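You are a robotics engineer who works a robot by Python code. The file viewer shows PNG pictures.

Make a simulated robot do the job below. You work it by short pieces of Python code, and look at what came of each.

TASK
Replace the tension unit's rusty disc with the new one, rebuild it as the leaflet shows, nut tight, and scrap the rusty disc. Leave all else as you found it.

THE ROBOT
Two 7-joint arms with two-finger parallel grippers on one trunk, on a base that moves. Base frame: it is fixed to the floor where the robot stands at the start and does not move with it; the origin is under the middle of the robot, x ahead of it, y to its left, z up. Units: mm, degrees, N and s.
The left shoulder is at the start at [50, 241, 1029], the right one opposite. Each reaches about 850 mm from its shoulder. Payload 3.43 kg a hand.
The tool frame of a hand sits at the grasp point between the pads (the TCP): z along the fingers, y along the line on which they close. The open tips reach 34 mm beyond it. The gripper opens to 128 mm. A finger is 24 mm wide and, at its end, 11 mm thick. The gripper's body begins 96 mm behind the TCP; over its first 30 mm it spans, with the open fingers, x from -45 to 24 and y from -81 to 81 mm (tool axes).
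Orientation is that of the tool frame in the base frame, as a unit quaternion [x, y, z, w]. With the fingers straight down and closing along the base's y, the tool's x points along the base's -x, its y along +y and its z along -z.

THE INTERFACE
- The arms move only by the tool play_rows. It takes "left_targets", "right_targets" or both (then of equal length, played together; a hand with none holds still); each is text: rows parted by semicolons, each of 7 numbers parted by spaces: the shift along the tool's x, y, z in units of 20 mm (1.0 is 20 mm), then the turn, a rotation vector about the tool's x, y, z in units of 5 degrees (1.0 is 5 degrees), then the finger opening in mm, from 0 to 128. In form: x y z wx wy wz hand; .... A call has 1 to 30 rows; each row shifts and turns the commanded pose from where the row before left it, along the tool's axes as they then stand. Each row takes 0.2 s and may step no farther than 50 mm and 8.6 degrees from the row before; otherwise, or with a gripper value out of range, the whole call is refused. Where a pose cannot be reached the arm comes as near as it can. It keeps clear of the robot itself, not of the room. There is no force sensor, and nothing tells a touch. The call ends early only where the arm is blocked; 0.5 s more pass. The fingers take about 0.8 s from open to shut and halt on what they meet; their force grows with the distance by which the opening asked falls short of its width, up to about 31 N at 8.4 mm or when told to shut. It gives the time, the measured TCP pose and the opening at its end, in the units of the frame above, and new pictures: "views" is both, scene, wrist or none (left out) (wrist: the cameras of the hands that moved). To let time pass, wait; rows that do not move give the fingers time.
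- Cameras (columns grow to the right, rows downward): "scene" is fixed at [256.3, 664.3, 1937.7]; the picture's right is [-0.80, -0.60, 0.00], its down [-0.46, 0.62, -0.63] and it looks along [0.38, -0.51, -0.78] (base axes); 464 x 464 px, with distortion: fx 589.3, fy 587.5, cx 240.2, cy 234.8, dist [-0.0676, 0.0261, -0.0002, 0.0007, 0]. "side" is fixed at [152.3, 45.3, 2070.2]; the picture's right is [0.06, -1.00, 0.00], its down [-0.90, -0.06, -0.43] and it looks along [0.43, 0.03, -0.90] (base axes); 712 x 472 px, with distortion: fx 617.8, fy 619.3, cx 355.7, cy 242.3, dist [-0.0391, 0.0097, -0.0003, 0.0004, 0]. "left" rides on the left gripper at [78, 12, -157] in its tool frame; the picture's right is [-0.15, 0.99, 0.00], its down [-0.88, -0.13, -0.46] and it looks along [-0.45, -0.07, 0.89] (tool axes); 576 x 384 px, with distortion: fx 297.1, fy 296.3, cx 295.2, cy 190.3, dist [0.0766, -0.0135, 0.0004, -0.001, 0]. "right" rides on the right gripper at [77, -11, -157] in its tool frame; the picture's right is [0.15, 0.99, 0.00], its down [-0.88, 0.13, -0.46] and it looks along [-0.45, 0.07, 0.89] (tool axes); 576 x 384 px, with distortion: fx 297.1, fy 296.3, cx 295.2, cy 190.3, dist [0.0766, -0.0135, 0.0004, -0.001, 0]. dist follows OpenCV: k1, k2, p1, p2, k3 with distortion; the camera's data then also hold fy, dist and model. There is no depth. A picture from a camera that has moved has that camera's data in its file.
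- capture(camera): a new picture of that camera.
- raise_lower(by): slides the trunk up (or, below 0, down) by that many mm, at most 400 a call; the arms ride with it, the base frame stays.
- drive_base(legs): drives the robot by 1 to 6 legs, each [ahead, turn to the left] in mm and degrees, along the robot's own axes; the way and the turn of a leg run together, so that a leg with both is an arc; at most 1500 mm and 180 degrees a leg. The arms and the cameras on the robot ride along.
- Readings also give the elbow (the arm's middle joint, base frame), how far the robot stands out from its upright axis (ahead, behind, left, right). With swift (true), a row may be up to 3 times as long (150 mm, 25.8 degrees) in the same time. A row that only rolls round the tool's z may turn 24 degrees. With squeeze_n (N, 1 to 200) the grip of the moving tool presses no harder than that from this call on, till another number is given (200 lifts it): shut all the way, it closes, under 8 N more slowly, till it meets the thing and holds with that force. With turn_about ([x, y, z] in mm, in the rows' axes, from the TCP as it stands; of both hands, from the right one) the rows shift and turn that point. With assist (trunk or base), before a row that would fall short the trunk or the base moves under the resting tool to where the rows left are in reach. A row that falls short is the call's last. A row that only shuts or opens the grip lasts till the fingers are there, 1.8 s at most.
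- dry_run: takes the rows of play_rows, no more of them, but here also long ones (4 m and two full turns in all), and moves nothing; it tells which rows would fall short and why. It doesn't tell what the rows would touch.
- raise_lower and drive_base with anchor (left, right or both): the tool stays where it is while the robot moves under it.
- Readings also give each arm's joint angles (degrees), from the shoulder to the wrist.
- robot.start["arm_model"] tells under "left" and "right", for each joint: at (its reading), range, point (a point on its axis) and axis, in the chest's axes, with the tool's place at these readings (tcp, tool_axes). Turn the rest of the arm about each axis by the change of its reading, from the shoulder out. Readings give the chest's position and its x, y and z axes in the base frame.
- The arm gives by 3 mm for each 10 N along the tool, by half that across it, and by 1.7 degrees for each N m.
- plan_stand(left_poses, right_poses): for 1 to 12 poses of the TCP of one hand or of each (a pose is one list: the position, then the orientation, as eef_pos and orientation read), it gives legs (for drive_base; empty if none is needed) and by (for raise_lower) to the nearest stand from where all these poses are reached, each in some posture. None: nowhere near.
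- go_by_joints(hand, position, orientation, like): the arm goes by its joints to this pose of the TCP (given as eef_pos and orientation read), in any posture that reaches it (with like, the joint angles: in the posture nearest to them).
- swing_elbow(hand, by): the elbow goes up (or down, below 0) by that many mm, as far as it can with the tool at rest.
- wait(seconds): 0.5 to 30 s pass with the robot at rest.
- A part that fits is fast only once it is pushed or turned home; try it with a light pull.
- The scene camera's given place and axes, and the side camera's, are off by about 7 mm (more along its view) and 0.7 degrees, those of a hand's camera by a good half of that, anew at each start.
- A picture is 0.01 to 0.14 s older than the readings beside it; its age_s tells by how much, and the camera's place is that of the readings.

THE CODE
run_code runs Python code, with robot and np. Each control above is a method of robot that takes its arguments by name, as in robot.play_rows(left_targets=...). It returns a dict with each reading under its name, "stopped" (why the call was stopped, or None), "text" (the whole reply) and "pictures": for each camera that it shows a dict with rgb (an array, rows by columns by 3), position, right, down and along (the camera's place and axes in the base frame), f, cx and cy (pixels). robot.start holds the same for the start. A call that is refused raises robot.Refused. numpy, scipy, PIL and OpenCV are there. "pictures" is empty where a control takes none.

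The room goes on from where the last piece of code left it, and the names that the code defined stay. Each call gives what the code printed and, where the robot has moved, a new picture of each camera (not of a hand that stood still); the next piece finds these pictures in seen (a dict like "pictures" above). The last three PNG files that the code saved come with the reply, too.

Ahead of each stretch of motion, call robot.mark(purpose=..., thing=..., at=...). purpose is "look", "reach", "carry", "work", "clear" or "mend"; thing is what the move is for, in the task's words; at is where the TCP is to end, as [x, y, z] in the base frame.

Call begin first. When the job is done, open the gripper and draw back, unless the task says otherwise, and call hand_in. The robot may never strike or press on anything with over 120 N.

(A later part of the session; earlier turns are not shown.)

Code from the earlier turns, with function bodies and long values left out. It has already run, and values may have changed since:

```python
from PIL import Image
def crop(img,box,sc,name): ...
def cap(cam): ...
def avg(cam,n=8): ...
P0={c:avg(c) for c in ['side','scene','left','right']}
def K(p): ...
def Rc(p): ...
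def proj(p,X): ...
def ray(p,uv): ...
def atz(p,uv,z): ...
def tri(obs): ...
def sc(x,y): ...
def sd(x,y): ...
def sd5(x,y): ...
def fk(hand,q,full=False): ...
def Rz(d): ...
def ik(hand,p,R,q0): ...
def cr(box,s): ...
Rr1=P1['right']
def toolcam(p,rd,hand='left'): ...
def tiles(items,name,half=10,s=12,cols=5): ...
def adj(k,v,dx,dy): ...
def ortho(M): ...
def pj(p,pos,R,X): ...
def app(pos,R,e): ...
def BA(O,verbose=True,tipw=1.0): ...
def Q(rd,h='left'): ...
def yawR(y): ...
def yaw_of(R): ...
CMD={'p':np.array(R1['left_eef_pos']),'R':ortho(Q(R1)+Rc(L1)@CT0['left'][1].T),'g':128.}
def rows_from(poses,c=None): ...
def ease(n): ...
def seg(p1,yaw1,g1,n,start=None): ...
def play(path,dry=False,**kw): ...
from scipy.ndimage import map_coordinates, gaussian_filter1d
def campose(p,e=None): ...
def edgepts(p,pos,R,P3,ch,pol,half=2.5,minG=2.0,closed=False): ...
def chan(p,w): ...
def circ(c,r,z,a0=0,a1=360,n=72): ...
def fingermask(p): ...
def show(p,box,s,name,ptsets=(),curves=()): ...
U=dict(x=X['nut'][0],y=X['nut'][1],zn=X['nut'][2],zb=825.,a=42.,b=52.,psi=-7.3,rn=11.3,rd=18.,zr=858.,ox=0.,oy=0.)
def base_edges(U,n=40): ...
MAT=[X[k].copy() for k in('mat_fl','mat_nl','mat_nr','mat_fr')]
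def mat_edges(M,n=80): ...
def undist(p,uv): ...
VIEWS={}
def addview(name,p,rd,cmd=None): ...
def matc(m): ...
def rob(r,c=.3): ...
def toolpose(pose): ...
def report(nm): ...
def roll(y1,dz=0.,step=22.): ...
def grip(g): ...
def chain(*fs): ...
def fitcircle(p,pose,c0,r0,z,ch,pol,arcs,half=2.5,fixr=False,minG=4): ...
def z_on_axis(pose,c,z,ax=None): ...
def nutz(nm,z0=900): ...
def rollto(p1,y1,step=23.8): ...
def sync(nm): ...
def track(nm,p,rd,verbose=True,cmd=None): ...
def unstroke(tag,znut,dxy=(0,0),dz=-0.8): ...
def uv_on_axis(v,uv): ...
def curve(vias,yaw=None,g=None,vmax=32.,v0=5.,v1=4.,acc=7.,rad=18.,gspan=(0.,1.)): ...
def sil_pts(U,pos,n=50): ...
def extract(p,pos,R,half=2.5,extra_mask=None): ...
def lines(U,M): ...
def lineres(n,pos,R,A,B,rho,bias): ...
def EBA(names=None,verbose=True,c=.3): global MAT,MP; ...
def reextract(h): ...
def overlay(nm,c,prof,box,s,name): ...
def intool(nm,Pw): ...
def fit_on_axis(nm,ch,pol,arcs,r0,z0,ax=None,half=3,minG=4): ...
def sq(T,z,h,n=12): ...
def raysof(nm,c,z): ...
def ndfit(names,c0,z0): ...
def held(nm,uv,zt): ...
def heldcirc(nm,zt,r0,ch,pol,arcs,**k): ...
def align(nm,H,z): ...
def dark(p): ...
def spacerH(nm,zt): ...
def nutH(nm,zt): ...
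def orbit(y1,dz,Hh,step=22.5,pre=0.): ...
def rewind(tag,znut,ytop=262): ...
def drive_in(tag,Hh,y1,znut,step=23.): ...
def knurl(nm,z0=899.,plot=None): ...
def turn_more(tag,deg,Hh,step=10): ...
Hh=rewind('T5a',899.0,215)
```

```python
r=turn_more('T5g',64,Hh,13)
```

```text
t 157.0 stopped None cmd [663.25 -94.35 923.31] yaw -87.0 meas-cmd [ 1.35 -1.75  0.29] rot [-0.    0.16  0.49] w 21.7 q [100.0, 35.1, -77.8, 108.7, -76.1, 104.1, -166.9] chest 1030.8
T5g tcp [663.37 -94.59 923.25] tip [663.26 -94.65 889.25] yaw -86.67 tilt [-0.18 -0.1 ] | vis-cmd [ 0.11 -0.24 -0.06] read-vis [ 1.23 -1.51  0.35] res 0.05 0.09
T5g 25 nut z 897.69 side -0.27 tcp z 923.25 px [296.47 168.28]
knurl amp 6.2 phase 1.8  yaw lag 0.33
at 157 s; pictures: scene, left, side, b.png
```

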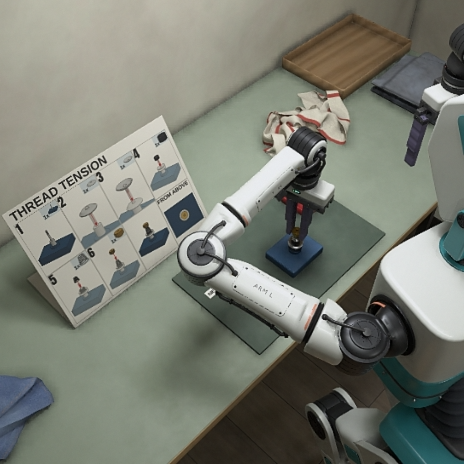

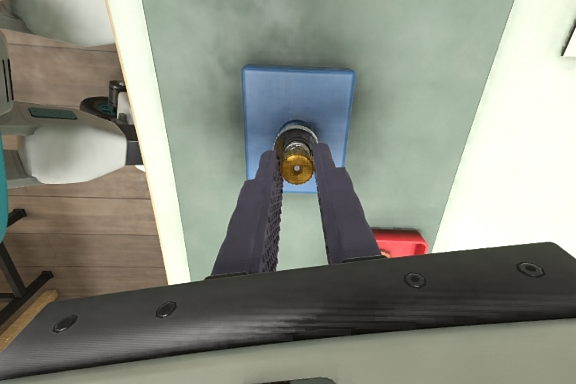

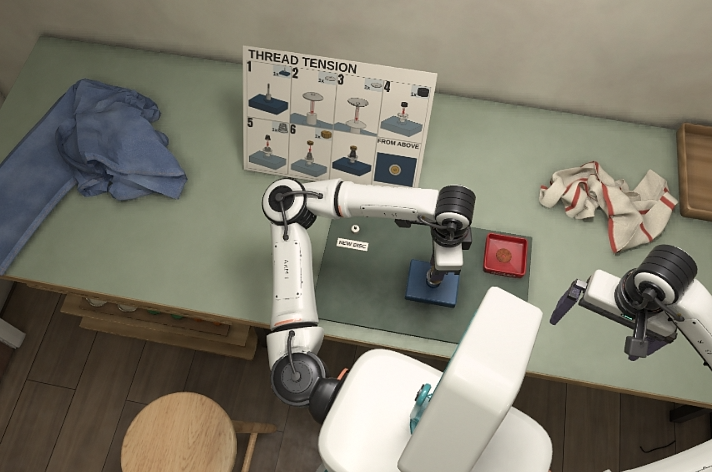

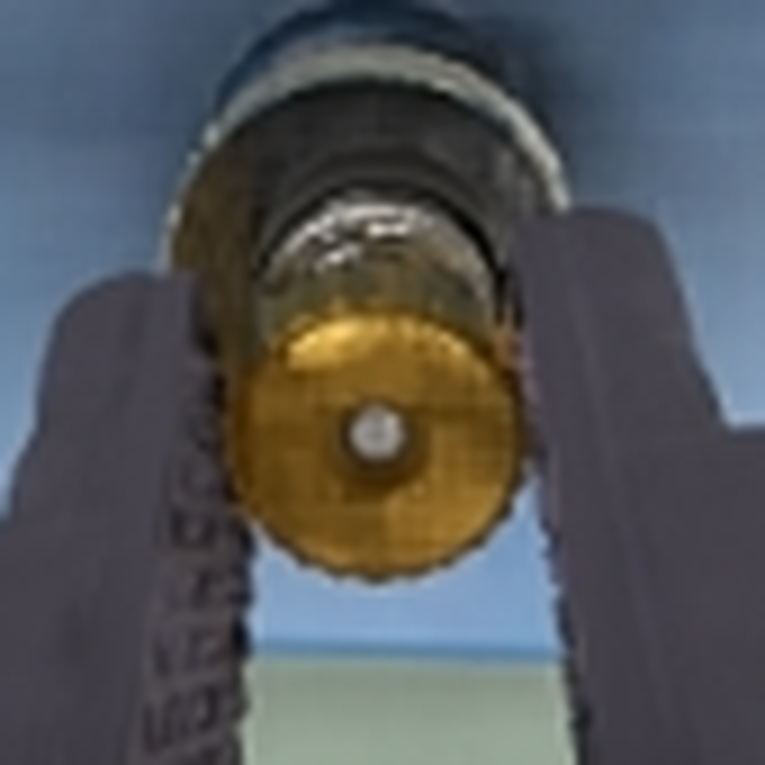

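```python
ims=[]
for nm in['N1','H1']:
    v=VIEWS[nm];u=pj(v['p'],*v['pose'],np.array([U['x'],U['y'],872]))[0].astype(int);box=(max(u[0]-58,0),u[1]-52,max(u[0]-58,0)+115,u[1]+48)
    overlay(nm,(U['x'],U['y']),[(17.5,861.7,'yellow'),(10.5,860,'magenta'),(10.5,870.7,'magenta'),(6.3,886.5,'cyan'),(1.8,896.5,'red')],box,7,'t.png');ims.append(np.array(Image.open('t.png')))
Image.fromarray(np.hstack(ims)).save('a.png')
rr=avg('right',8);a=crop(rr['rgb'],(462,150,532,215),11,'t.png');b=crop(Rr1['rgb'],(462,150,532,215),11,'t.png');Image.fromarray(np.hstack([np.array(b),np.array(a)])).save('b.png')
```

```text
at 157 s; pictures: a.png, t.png, b.png
```

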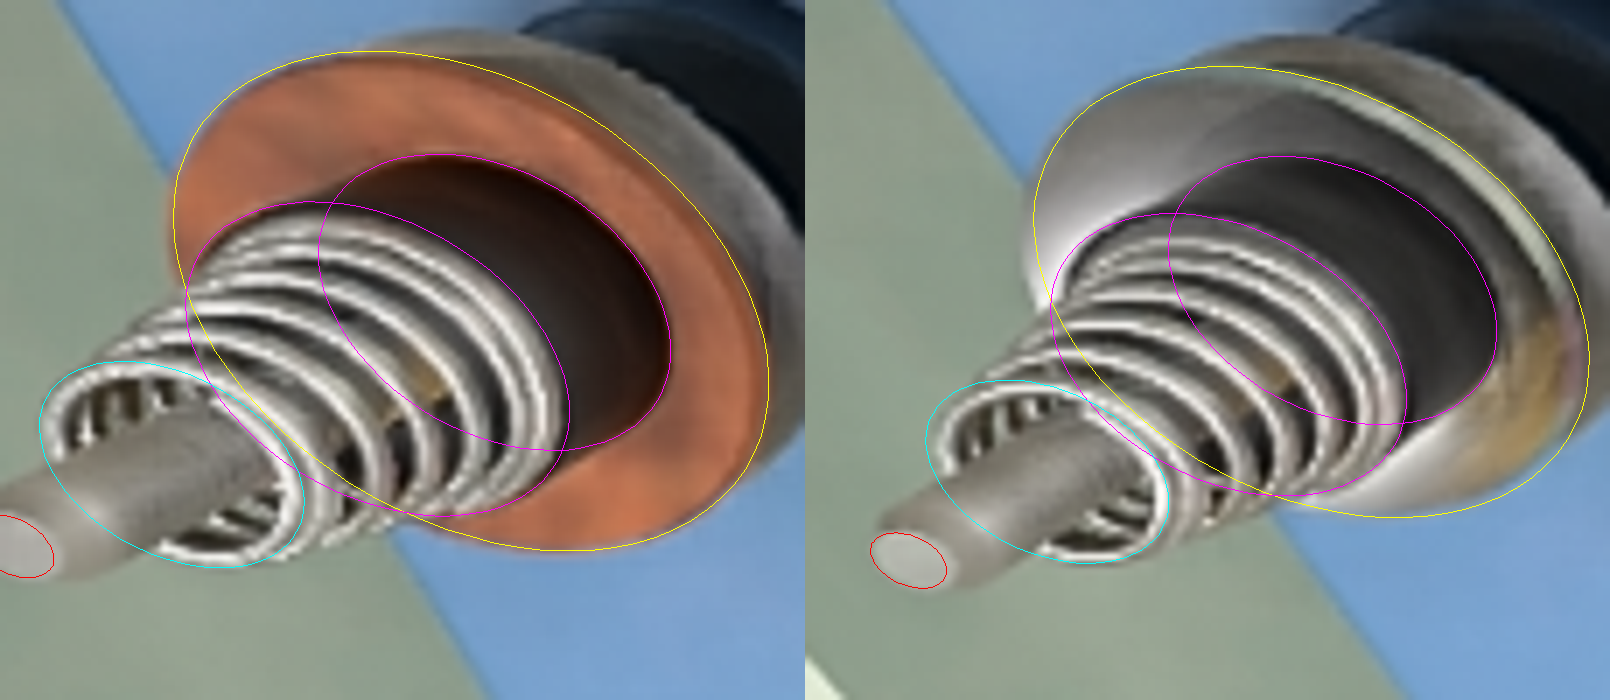

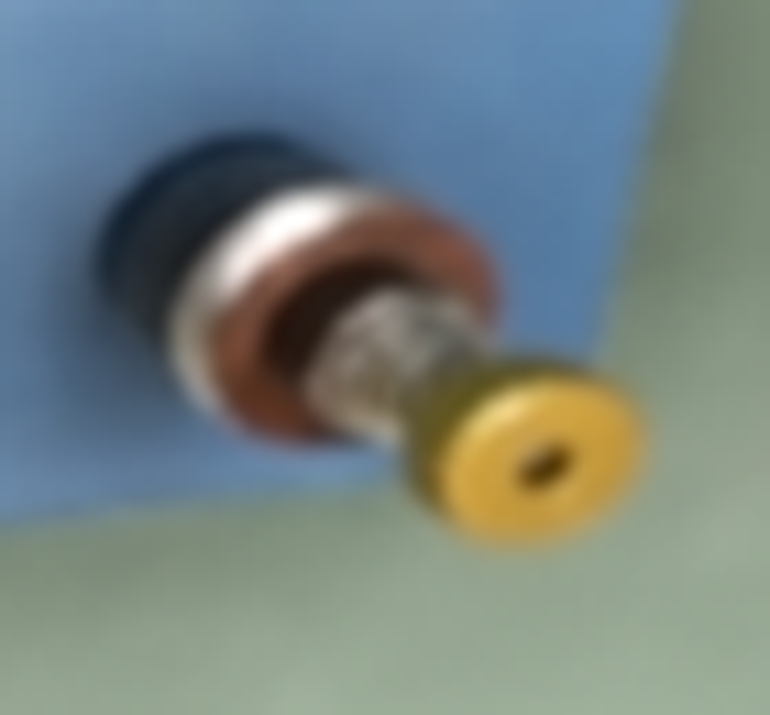

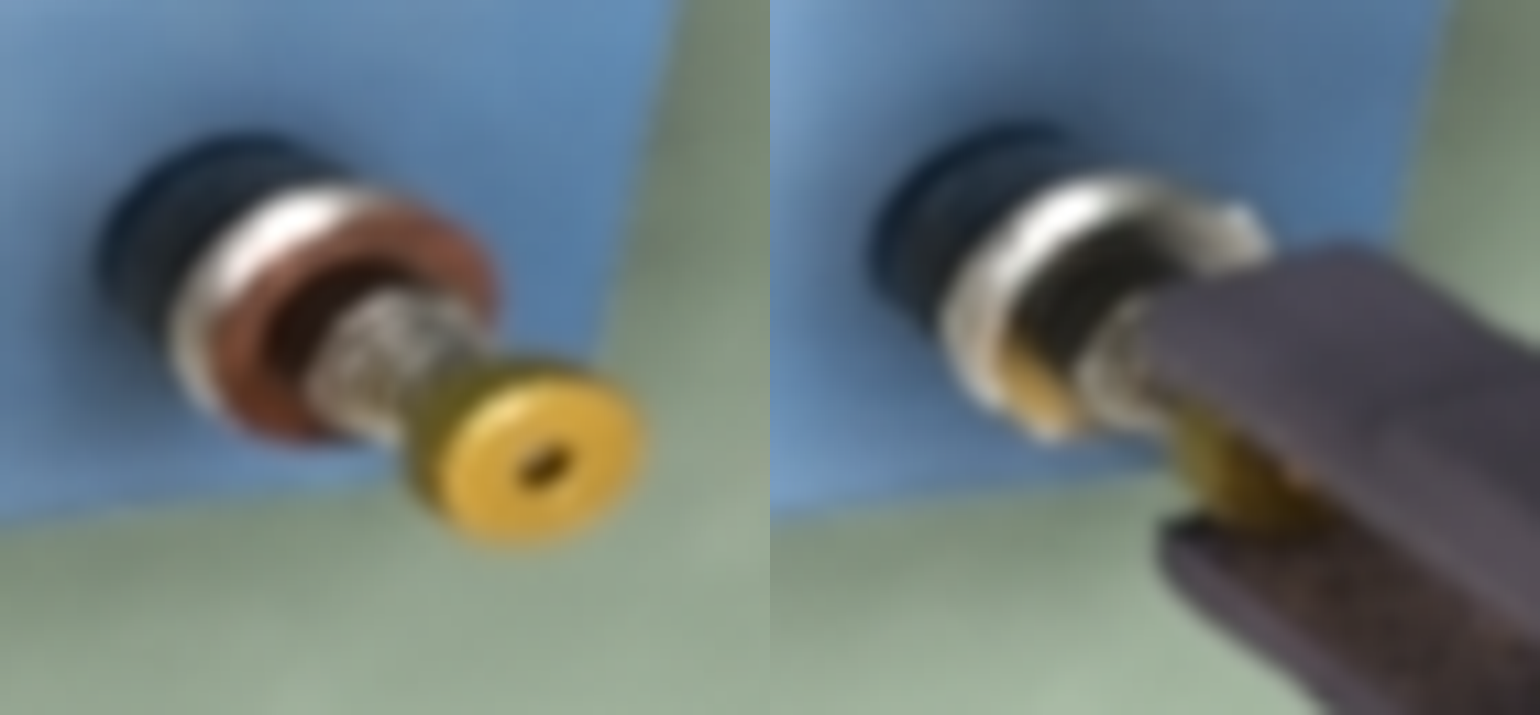

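```python
robot.mark(purpose="work",thing="nut",at=[663.0,-94.4,924])
Hh=rewind('T6a',898.2,140)
prof,Ns,F,a0=knurl('T6a',898.2);print('open phase %.1f amp %.1f'%(np.degrees(np.angle(F[12]))/24,abs(F[12])))
r=play(grip(0));p=avg('left',8);track('T6b',p,r);prof,Ns,F,a0=knurl('T6b',898.2);ph0=np.degrees(np.angle(F[12]))/24;print('grip phase %.1f amp %.1f'%(ph0,abs(F[12])),(a0-CMD['yaw']+180)%360-180)
r=turn_more('T6c',56,Hh,11.5)
```

```text
t 160.7 stopped None cmd [663.02 -94.38 924.2 ] yaw 140.0 meas-cmd [1.28 1.58 0.3 ] rot [-0.07  0.15  0.27] w 31.9 q [119.1, 35.4, -99.8, 108.3, -65.4, 89.9, 54.7] chest 1027.7
T6a tcp [663.81 -93.41 925.99] tip [663.73 -93.36 891.99] yaw 140.27 tilt [-0.13  0.08] | vis-cmd [0.78 0.98 1.79] read-vis [ 0.49  0.61 -1.49] res 0.06 0.05
T6a 25 nut z 898.15 side -0.02 tcp z 925.99 px [297.53 166.64]
axis in tool [ 0.33  1.05 27.79]
open phase 3.9 amp 4.5
t 161.5 stopped None cmd [663.49 -93.8  925.27] yaw 140.0 meas-cmd [ 0.41  0.5  -0.87] rot [-0.03  0.25  0.27] w 21.7 q [119.0, 35.4, -99.8, 108.3, -65.3, 89.8, 54.7] chest 1027.7
T6b tcp [663.46 -93.74 925.44] tip [663.33 -93.75 891.44] yaw 140.25 tilt [-0.22 -0.02] | vis-cmd [-0.04  0.05  0.16] read-vis [ 0.44  0.44 -1.04] res 0.05 0.04
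grip phase 5.7 amp 4.2 0.24481815194914702
t 162.9 stopped None cmd [663.78 -93.68 925.12] yaw 84.0 meas-cmd [ 0.42  0.58 -0.82] rot [-0.15  0.17  0.49] w 21.7 q [113.4, 36.1, -93.1, 108.5, -68.6, 94.0, 0.7] chest 1028.1
T6c tcp [664.02 -93.82 925.18] tip [663.89 -93.85 891.18] yaw 84.99 tilt [-0.23 -0.07] | vis-cmd [ 0.24 -0.13  0.06] read-vis [ 0.18  0.72 -0.88] res 0.05 0.10
T6c 25 nut z 898.12 side 0.04 tcp z 925.18 px [296.63 166.85]
knurl amp 3.4 phase 5.7  yaw lag 0.99
at 163 s; pictures: scene, left, side, b.png
```

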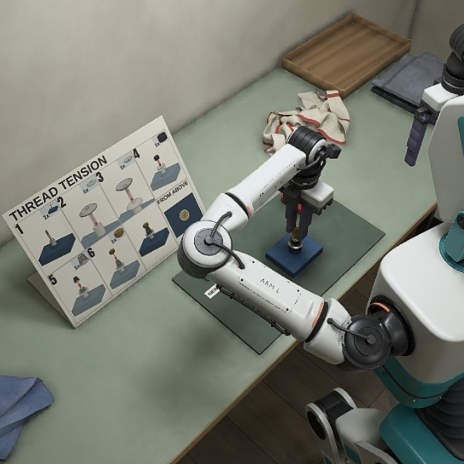

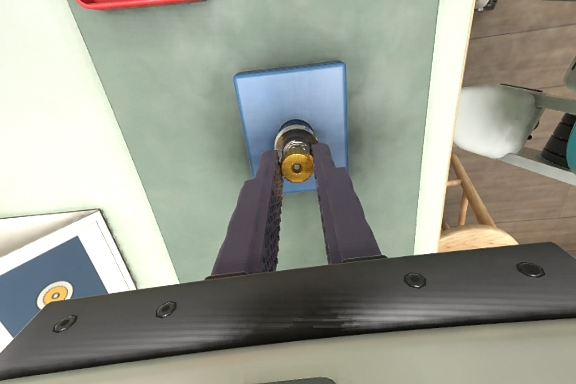

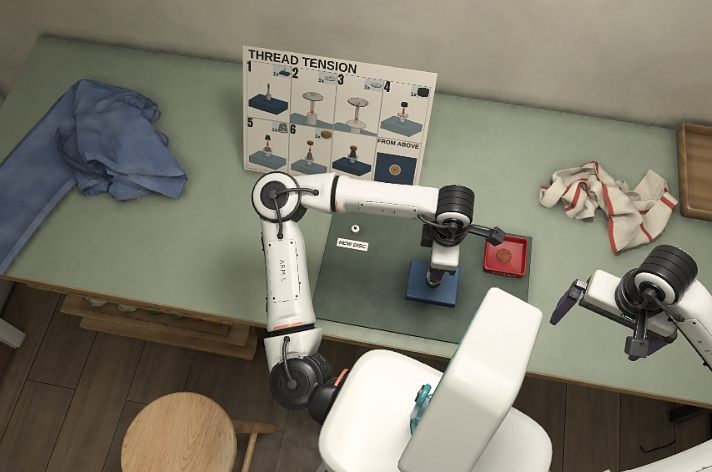

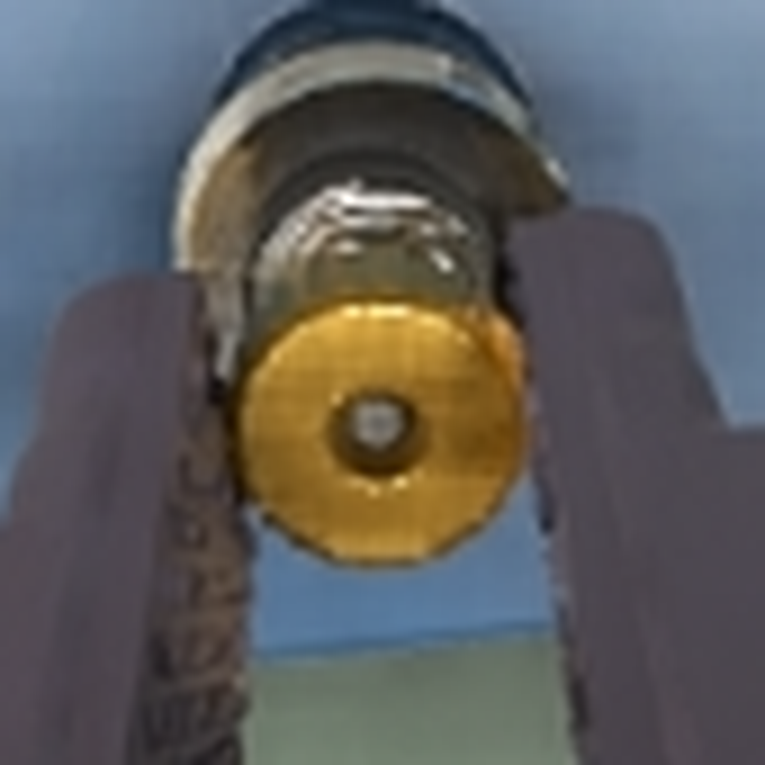

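```python
r=turn_more('T6d',22,Hh,5.6)
```

```text
t 164.0 stopped None cmd [663.9  -93.72 925.06] yaw 62.0 meas-cmd [ 0.3   0.52 -0.86] rot [-0.06  0.1   0.67] w 21.7 q [112.1, 35.9, -91.6, 108.3, -69.4, 95.1, -20.7] chest 1027.9
T6d tcp [664.11 -93.98 925.19] tip [664.06 -93.93 891.19] yaw 62.66 tilt [-0.09  0.08] | vis-cmd [ 0.22 -0.26  0.13] read-vis [ 0.09  0.78 -0.99] res 0.05 0.04
T6d 25 nut z 898.75 side -0.01 tcp z 925.19 px [296.57 167.02]
knurl amp 1.6 phase 4.5  yaw lag 0.66
at 164 s; pictures: scene, left, side, b.png
```

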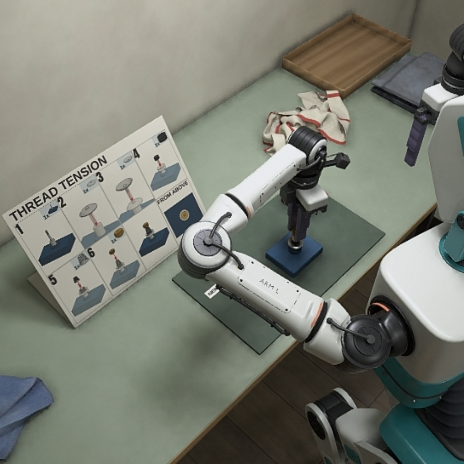

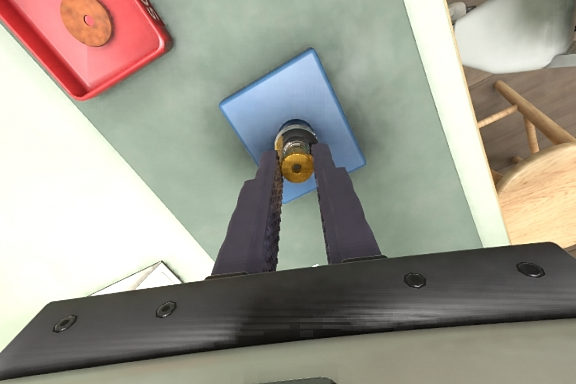

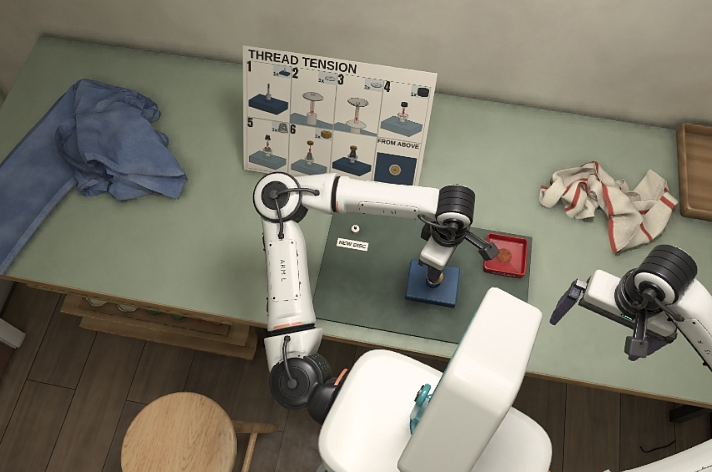

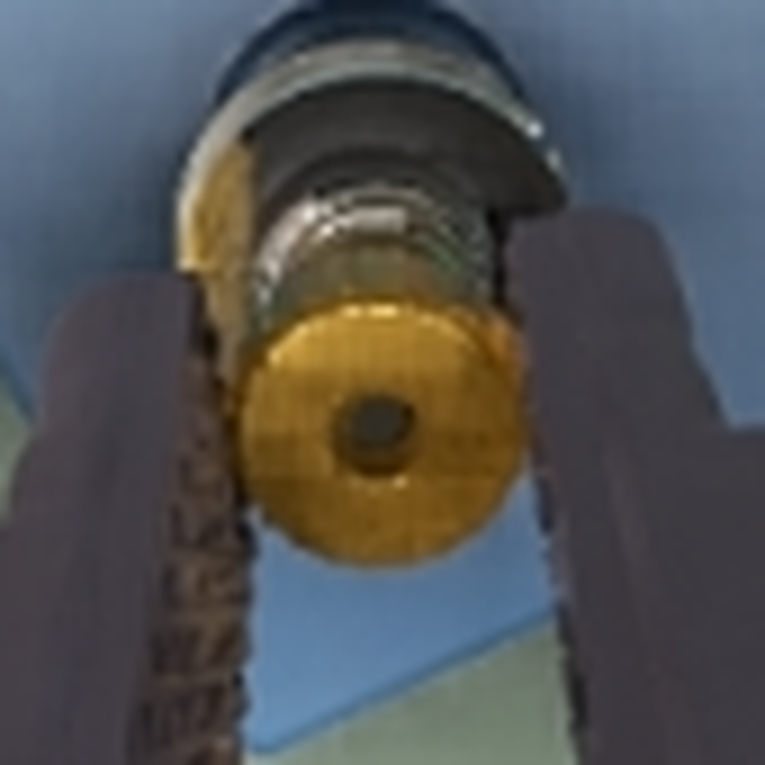

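```python
r=turn_more('T6e',37,Hh,9.5)
```

```text
t 165.1 stopped None cmd [664.04 -93.87 924.96] yaw 25.0 meas-cmd [ 0.16 -0.03 -1.16] rot [0.   0.   0.41] w 21.5 q [108.2, 36.0, -86.9, 108.2, -71.5, 98.3, -57.0] chest 1027.9
T6e tcp [665.07 -93.86 925.43] tip [665.04 -93.87 891.43] yaw 25.64 tilt [-0.04 -0.  ] | vis-cmd [1.03 0.   0.47] read-vis [-0.87 -0.04 -1.63] res 0.04 0.11
T6e 25 nut z 898.41 side -0.17 tcp z 925.43 px [296.3  165.27]
knurl amp 0.9 phase 2.0  yaw lag 0.64
at 165 s; pictures: scene, left, side, b.png
```

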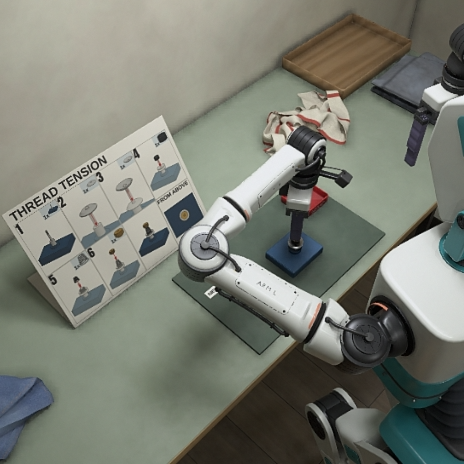

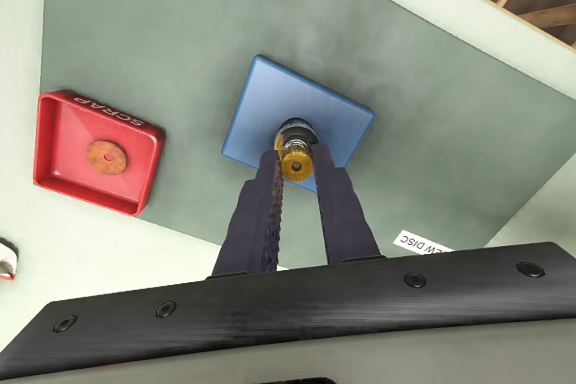

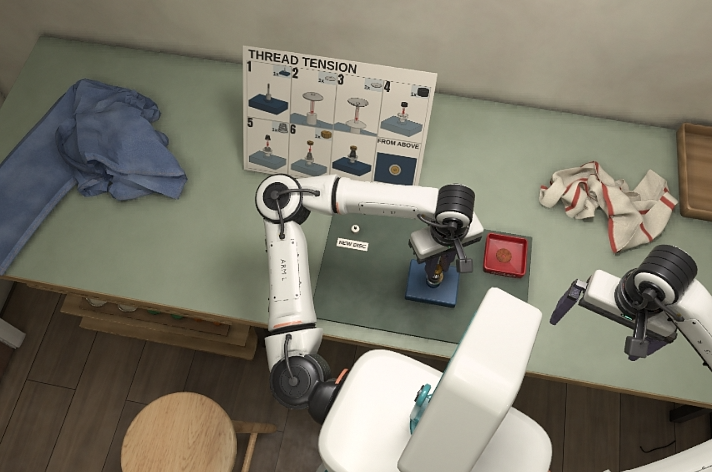

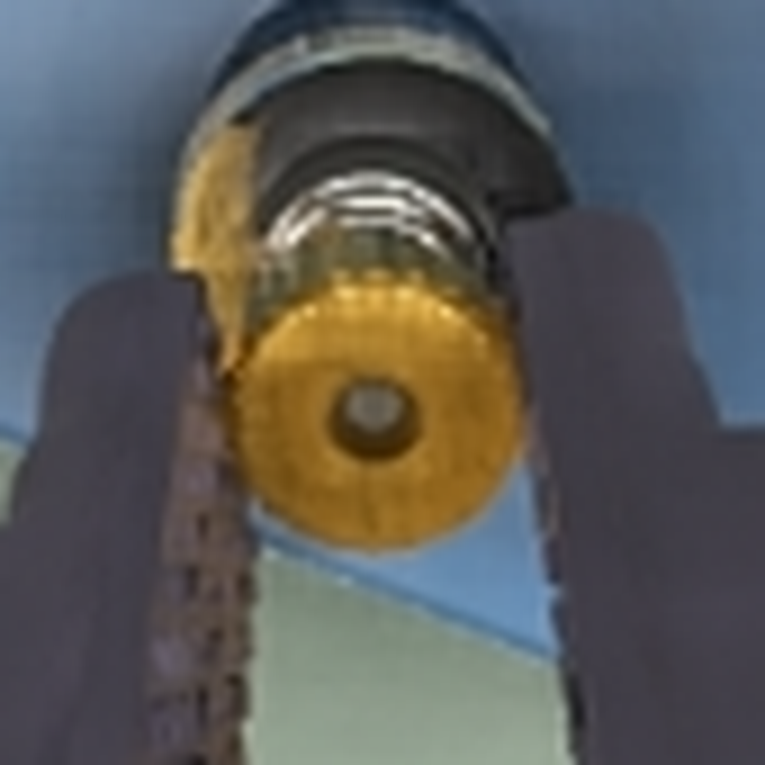

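```python
def knurl2(nm,z0=898.2):
    v=VIEWS[nm];p=v['p'];pos,R=v['pose'];tp,Rt=toolpose(v['pose'])
    c,r_,uv=fitcircle(p,v['pose'],(U['x'],U['y']),11.3,z0,chan(p,[1,0,-1]),-1,[(-50,50)],fixr=True)
    a0=np.degrees(np.arctan2(-Rt[1,0],-Rt[0,0]));ang=np.linspace(-50,50,201);out=[]
    for w_,rs in(([0,0,1],np.arange(10.9,11.9,.1)),([.3,.6,.1],np.arange(10.9,11.7,.1))):
        ch=chan(p,w_);s=0
        for rr_ in rs:
            u=pj(p,pos,R,circ(c,rr_,z0,a0-50,a0+50,201));s=s+map_coordinates(ch,[u[:,1],u[:,0]],order=3,prefilter=False)/len(rs)
        s=s-gaussian_filter1d(s,16);w=np.hanning(201)**.5;F=np.sum(s*w*np.exp(-1j*np.radians(ang)*24))/w.sum();ph=np.degrees(np.angle(F))/24
        out.append('amp %.1f hand %.1f world %.1f'%(abs(F),ph%15,(ph-a0)%15))
    print(nm,'yaw %.1f'%a0,' | '.join(out))
for nm in['L2','L3','T5b','T5c','T5d','T5e','T5f','T5g','T6a','T6b','T6c','T6d','T6e']: knurl2(nm)
Image.fromarray(np.hstack([np.array(crop(VIEWS[n]['p']['rgb'],(274,146,320,190),9,'t.png')) for n in['T6b','T6c','T6d','T6e']])).save('a.png')
```

```text
L2 yaw -71.9 amp 5.4 hand 11.1 world 8.0 | amp 4.8 hand 11.1 world 8.0
L3 yaw -71.9 amp 3.2 hand 11.3 world 8.2 | amp 2.4 hand 11.3 world 8.2
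T5b yaw -144.7 amp 6.2 hand 1.9 world 11.7 | amp 5.5 hand 1.9 world 11.6
T5c yaw 148.7 amp 4.1 hand 2.6 world 3.9 | amp 3.9 hand 2.6 world 3.9
T5d yaw 96.2 amp 3.4 hand 2.1 world 10.9 | amp 2.8 hand 2.1 world 11.0
T5e yaw 44.5 amp 2.9 hand 2.2 world 2.7 | amp 2.1 hand 2.2 world 2.7
T5f yaw -22.7 amp 4.0 hand 1.6 world 9.3 | amp 3.0 hand 1.6 world 9.3
T5g yaw -86.7 amp 7.3 hand 1.7 world 13.3 | amp 6.3 hand 1.7 world 13.4
T6a yaw 140.3 amp 4.5 hand 4.1 world 13.8 | amp 4.7 hand 3.9 world 13.7
T6b yaw 140.2 amp 4.4 hand 5.7 world 0.5 | amp 4.4 hand 5.9 world 0.7
T6c yaw 85.0 amp 3.7 hand 5.4 world 10.4 | amp 3.5 hand 5.8 world 10.8
T6d yaw 62.7 amp 2.1 hand 4.5 world 1.8 | amp 1.5 hand 4.6 world 1.9
T6e yaw 25.6 amp 2.1 hand 2.3 world 6.6 | amp 0.9 hand 2.2 world 6.6
at 165 s; pictures: t.png, a.png
```

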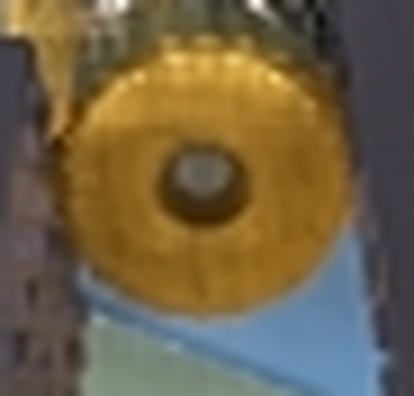

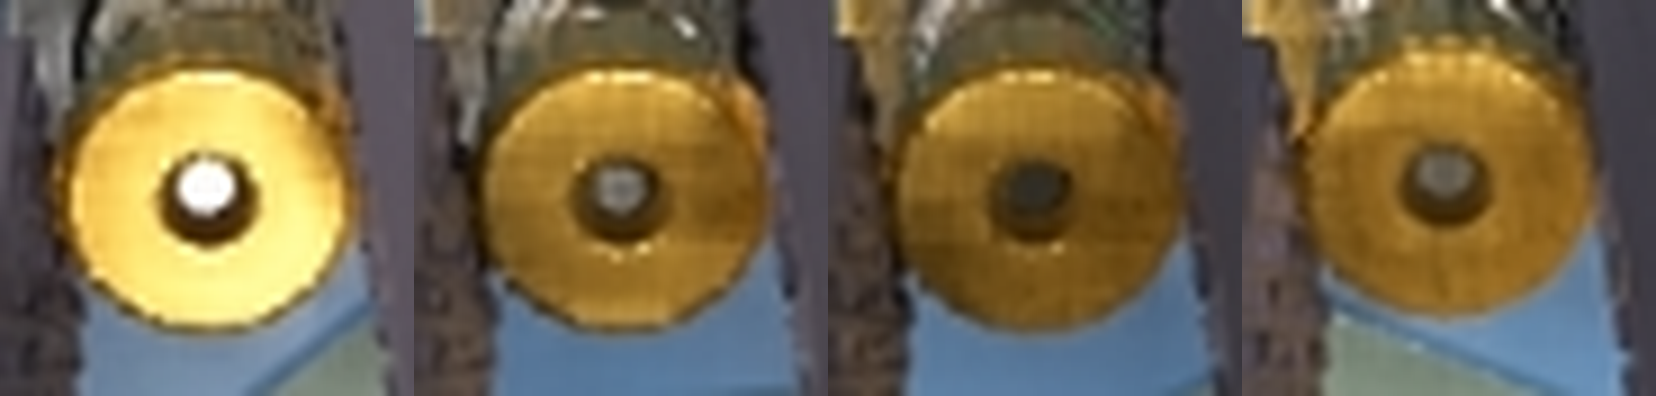

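```python
Hh=intool('T6e',[U['x'],U['y'],898.2]);print(Hh)
r=play(orbit(CMD['yaw']-23,0,(0.8,0),5.8))
p=avg('left',8);track('T6f',p,r);nutz('T6f',898.2);knurl2('T6f');crop(p['rgb'],(255,120,340,205),9,'b.png')
```

```text
[ 1.78  0.28 27.23]
t 166.3 stopped None cmd [664.12 -94.18 924.96] yaw 2.0 meas-cmd [ 0.38 -0.22 -1.26] rot [ 0.   -0.11  0.75] w 20.7 q [107.3, 36.0, -85.5, 108.1, -72.0, 99.1, -79.4] chest 1025.5
T6f tcp [665.98 -94.61 925.42] tip [665.99 -94.65 891.42] yaw 2.94 tilt [ 0.03 -0.07] | vis-cmd [ 1.86 -0.43  0.47] read-vis [-1.48  0.21 -1.72] res 0.08 0.13
T6f 25 nut z 900.03 side -0.16 tcp z 925.42 px [296.29 164.97]
T6f yaw 2.9 amp 0.4 hand 5.6 world 2.7 | amp 0.6 hand 14.4 world 11.4
at 166 s; pictures: scene, left, side, b.png
```

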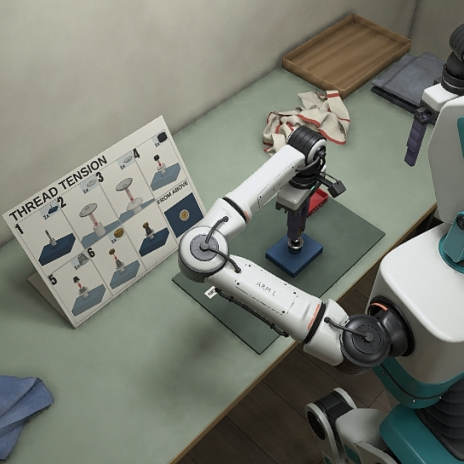

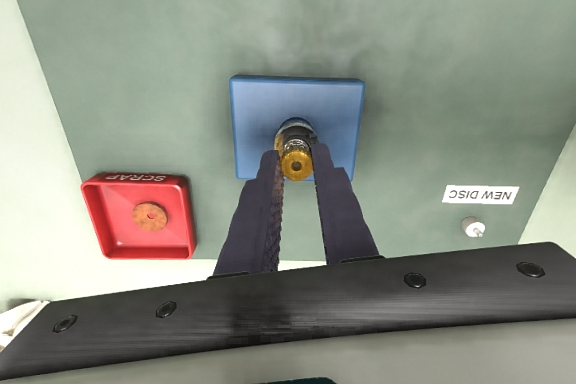

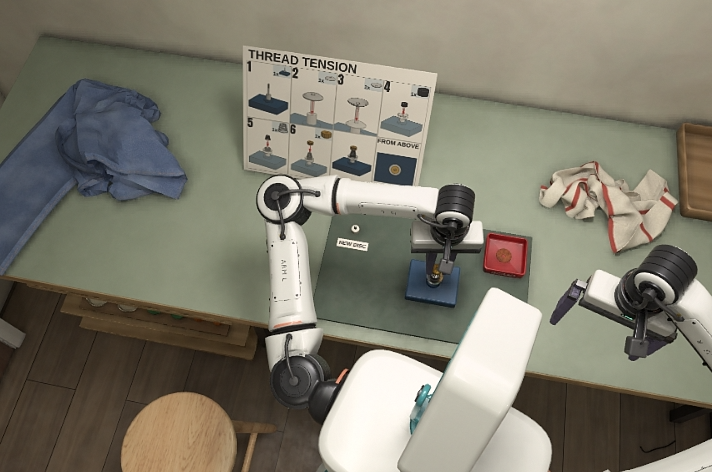

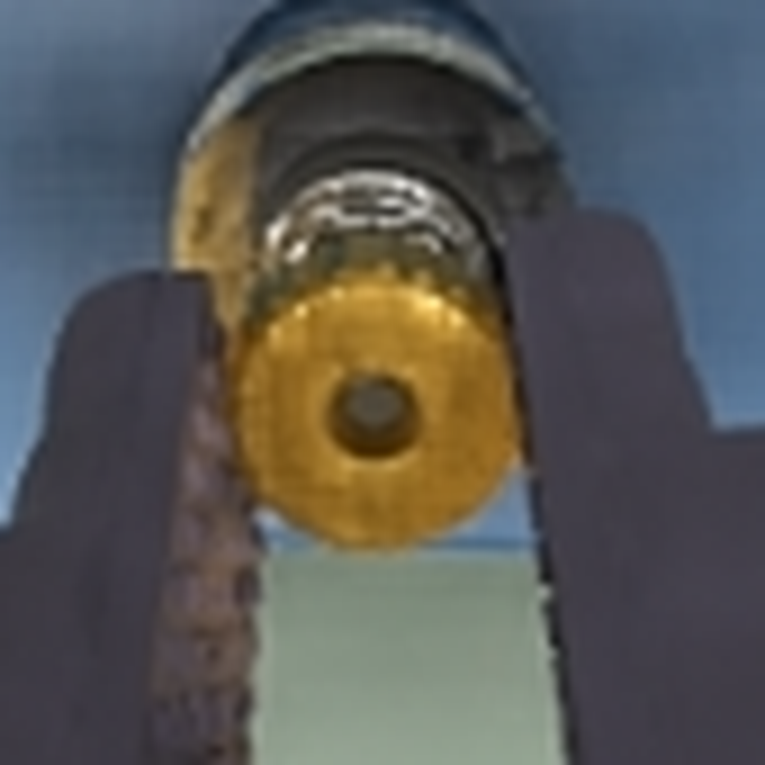

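```python
robot.mark(purpose="clear",thing="nut",at=[625,-70,1010])
path=chain(lambda:grip(36),lambda:curve([[*CMD['p'][:2],962],[625,-70,1010]],rad=[18],yaw=-24,g=100,gspan=(.1,1.),vmax=22,v1=5))
r=play(path)
p=avg('left',10);track('Z1',p,r);nutz('Z1',898.2);knurl2('Z1')
v=VIEWS['Z1'];u=pj(p,*v['pose'],np.array([U['x'],U['y'],875]))[0].astype(int);print(u)
crop(p['rgb'],(u[0]-45,u[1]-45,u[0]+45,u[1]+45),11,'a.png')
rr=avg('right',8);a=crop(rr['rgb'],(462,150,532,215),11,'t.png');b=crop(Rr1['rgb'],(462,150,532,215),11,'t.png');Image.fromarray(np.hstack([np.array(b),np.array(a)])).save('b.png')
s1=avg('side',6);a=crop(s1['rgb'],(310,190,550,340),3.4,'t.png');b=crop(P0['side']['rgb'],(310,190,550,340),3.4,'t.png');Image.fromarray(np.hstack([np.array(b),np.array(a)])).save('c.png')
Ls=lines(U,MAT);print({k:(len(pp),np.median(lineres(pp,*v['pose'],*Ls[k])).round(2)) for k,pp in v['ex'].items()})
```

```text
t 168.8 stopped None cmd [ 625.  -70. 1010.] yaw -24.0 meas-cmd [-0.2 -0.1  1.2] rot [0.25 0.06 0.21] w 99.6 q [120.7, 36.7, -84.0, 108.4, -58.0, 104.2, -103.2] chest 1027.7
Z1 tcp [ 625.44  -71.1  1010.61] tip [625.41 -71.08 976.61] yaw -23.87 tilt [-0.04  0.03] | vis-cmd [ 0.44 -1.1   0.61] read-vis [-0.64  1.    0.59] res 0.02 0.07
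Z1 25 nut z 898.48 side 0.16 tcp z 1010.61 px [295.73 176.14]
Z1 yaw -23.9 amp 1.5 hand 11.2 world 5.1 | amp 1.5 hand 11.4 world 5.3
[295 167]
{'b2': (50, np.float64(-0.02)), 'b3': (36, np.float64(0.01)), 'm0': (88, np.float64(-0.01)), 'm1': (80, np.float64(0.01)), 'm2': (56, np.float64(-0.01)), 'm3': (67, np.float64(0.04))}
at 169 s; pictures: scene, left, side, b.png, t.png, c.png
```

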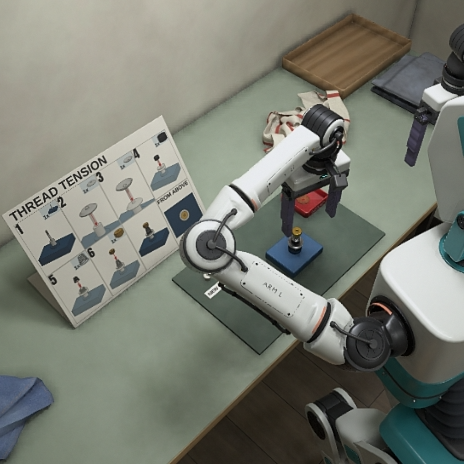

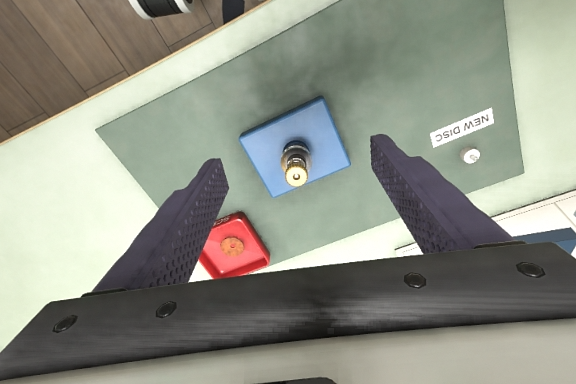

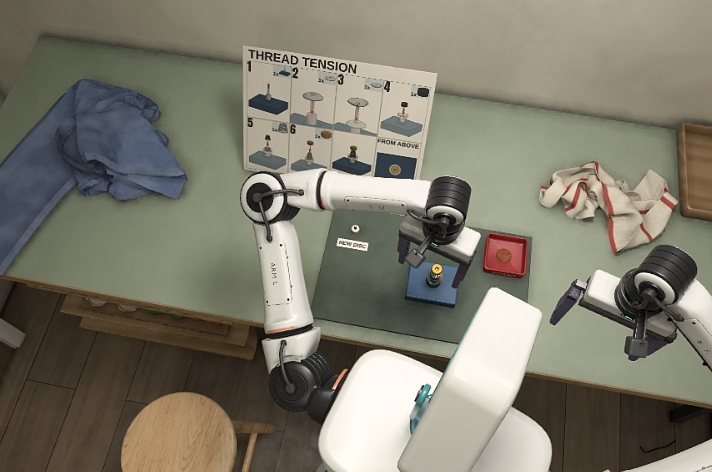

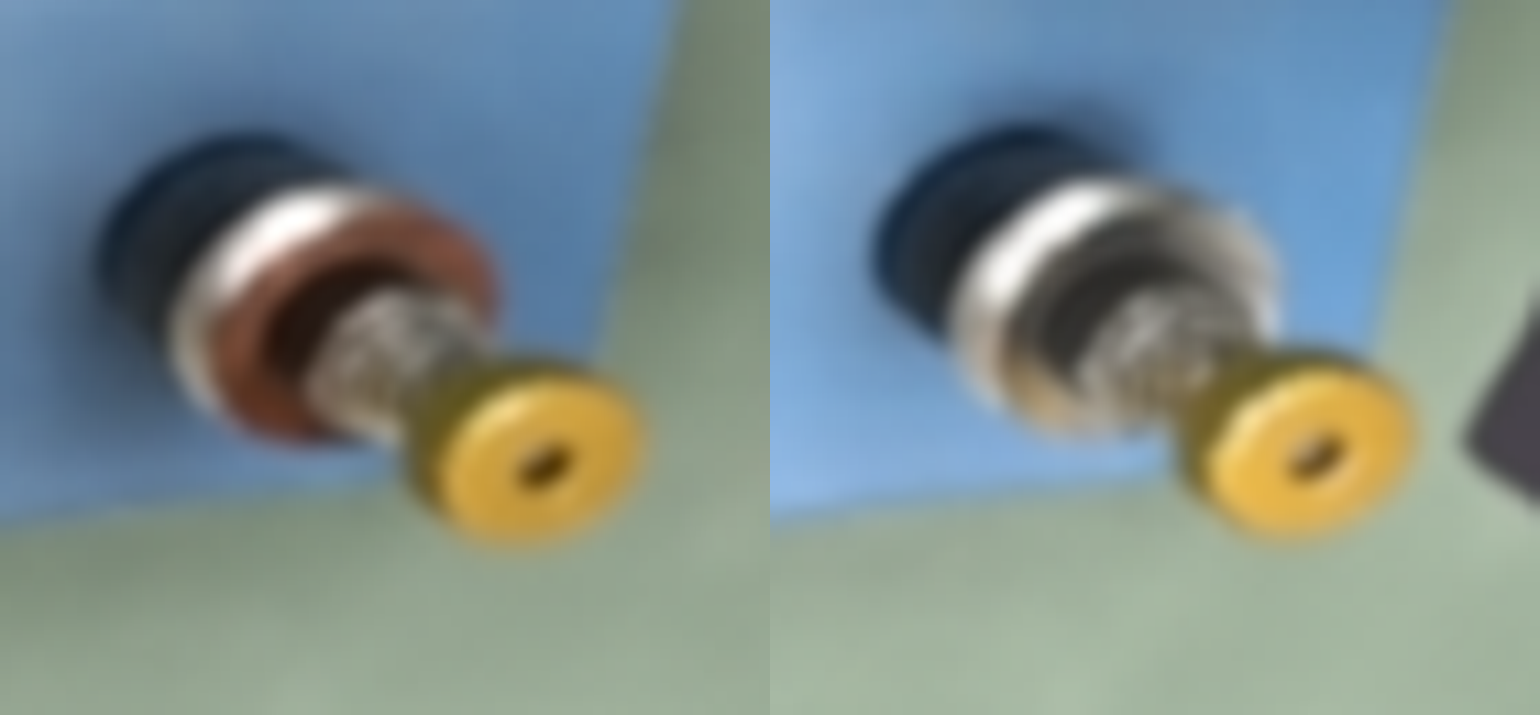

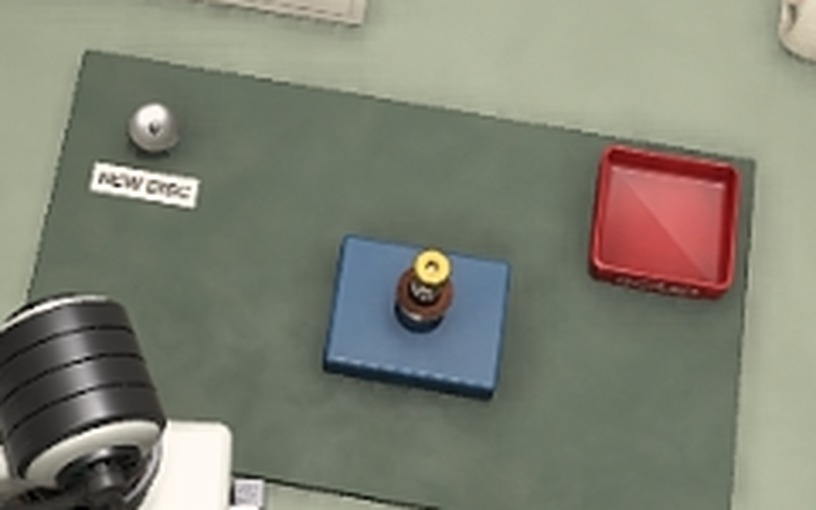

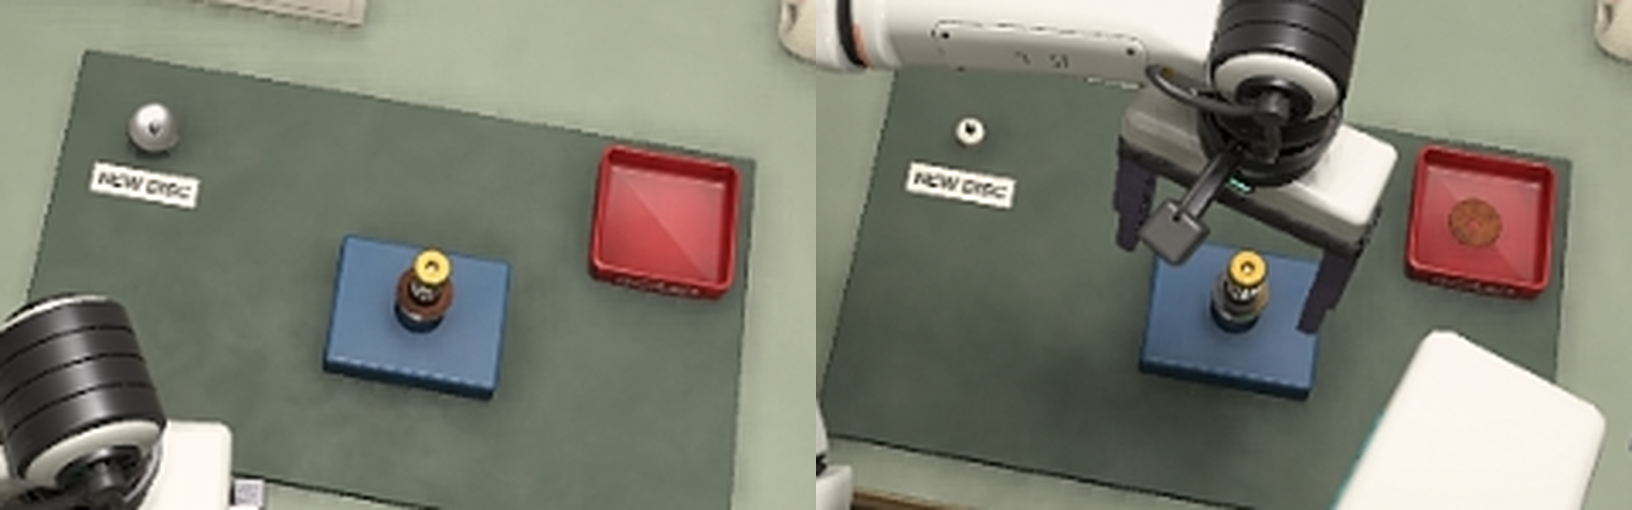

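Request:
hand_in()

```text
Handed in.
```

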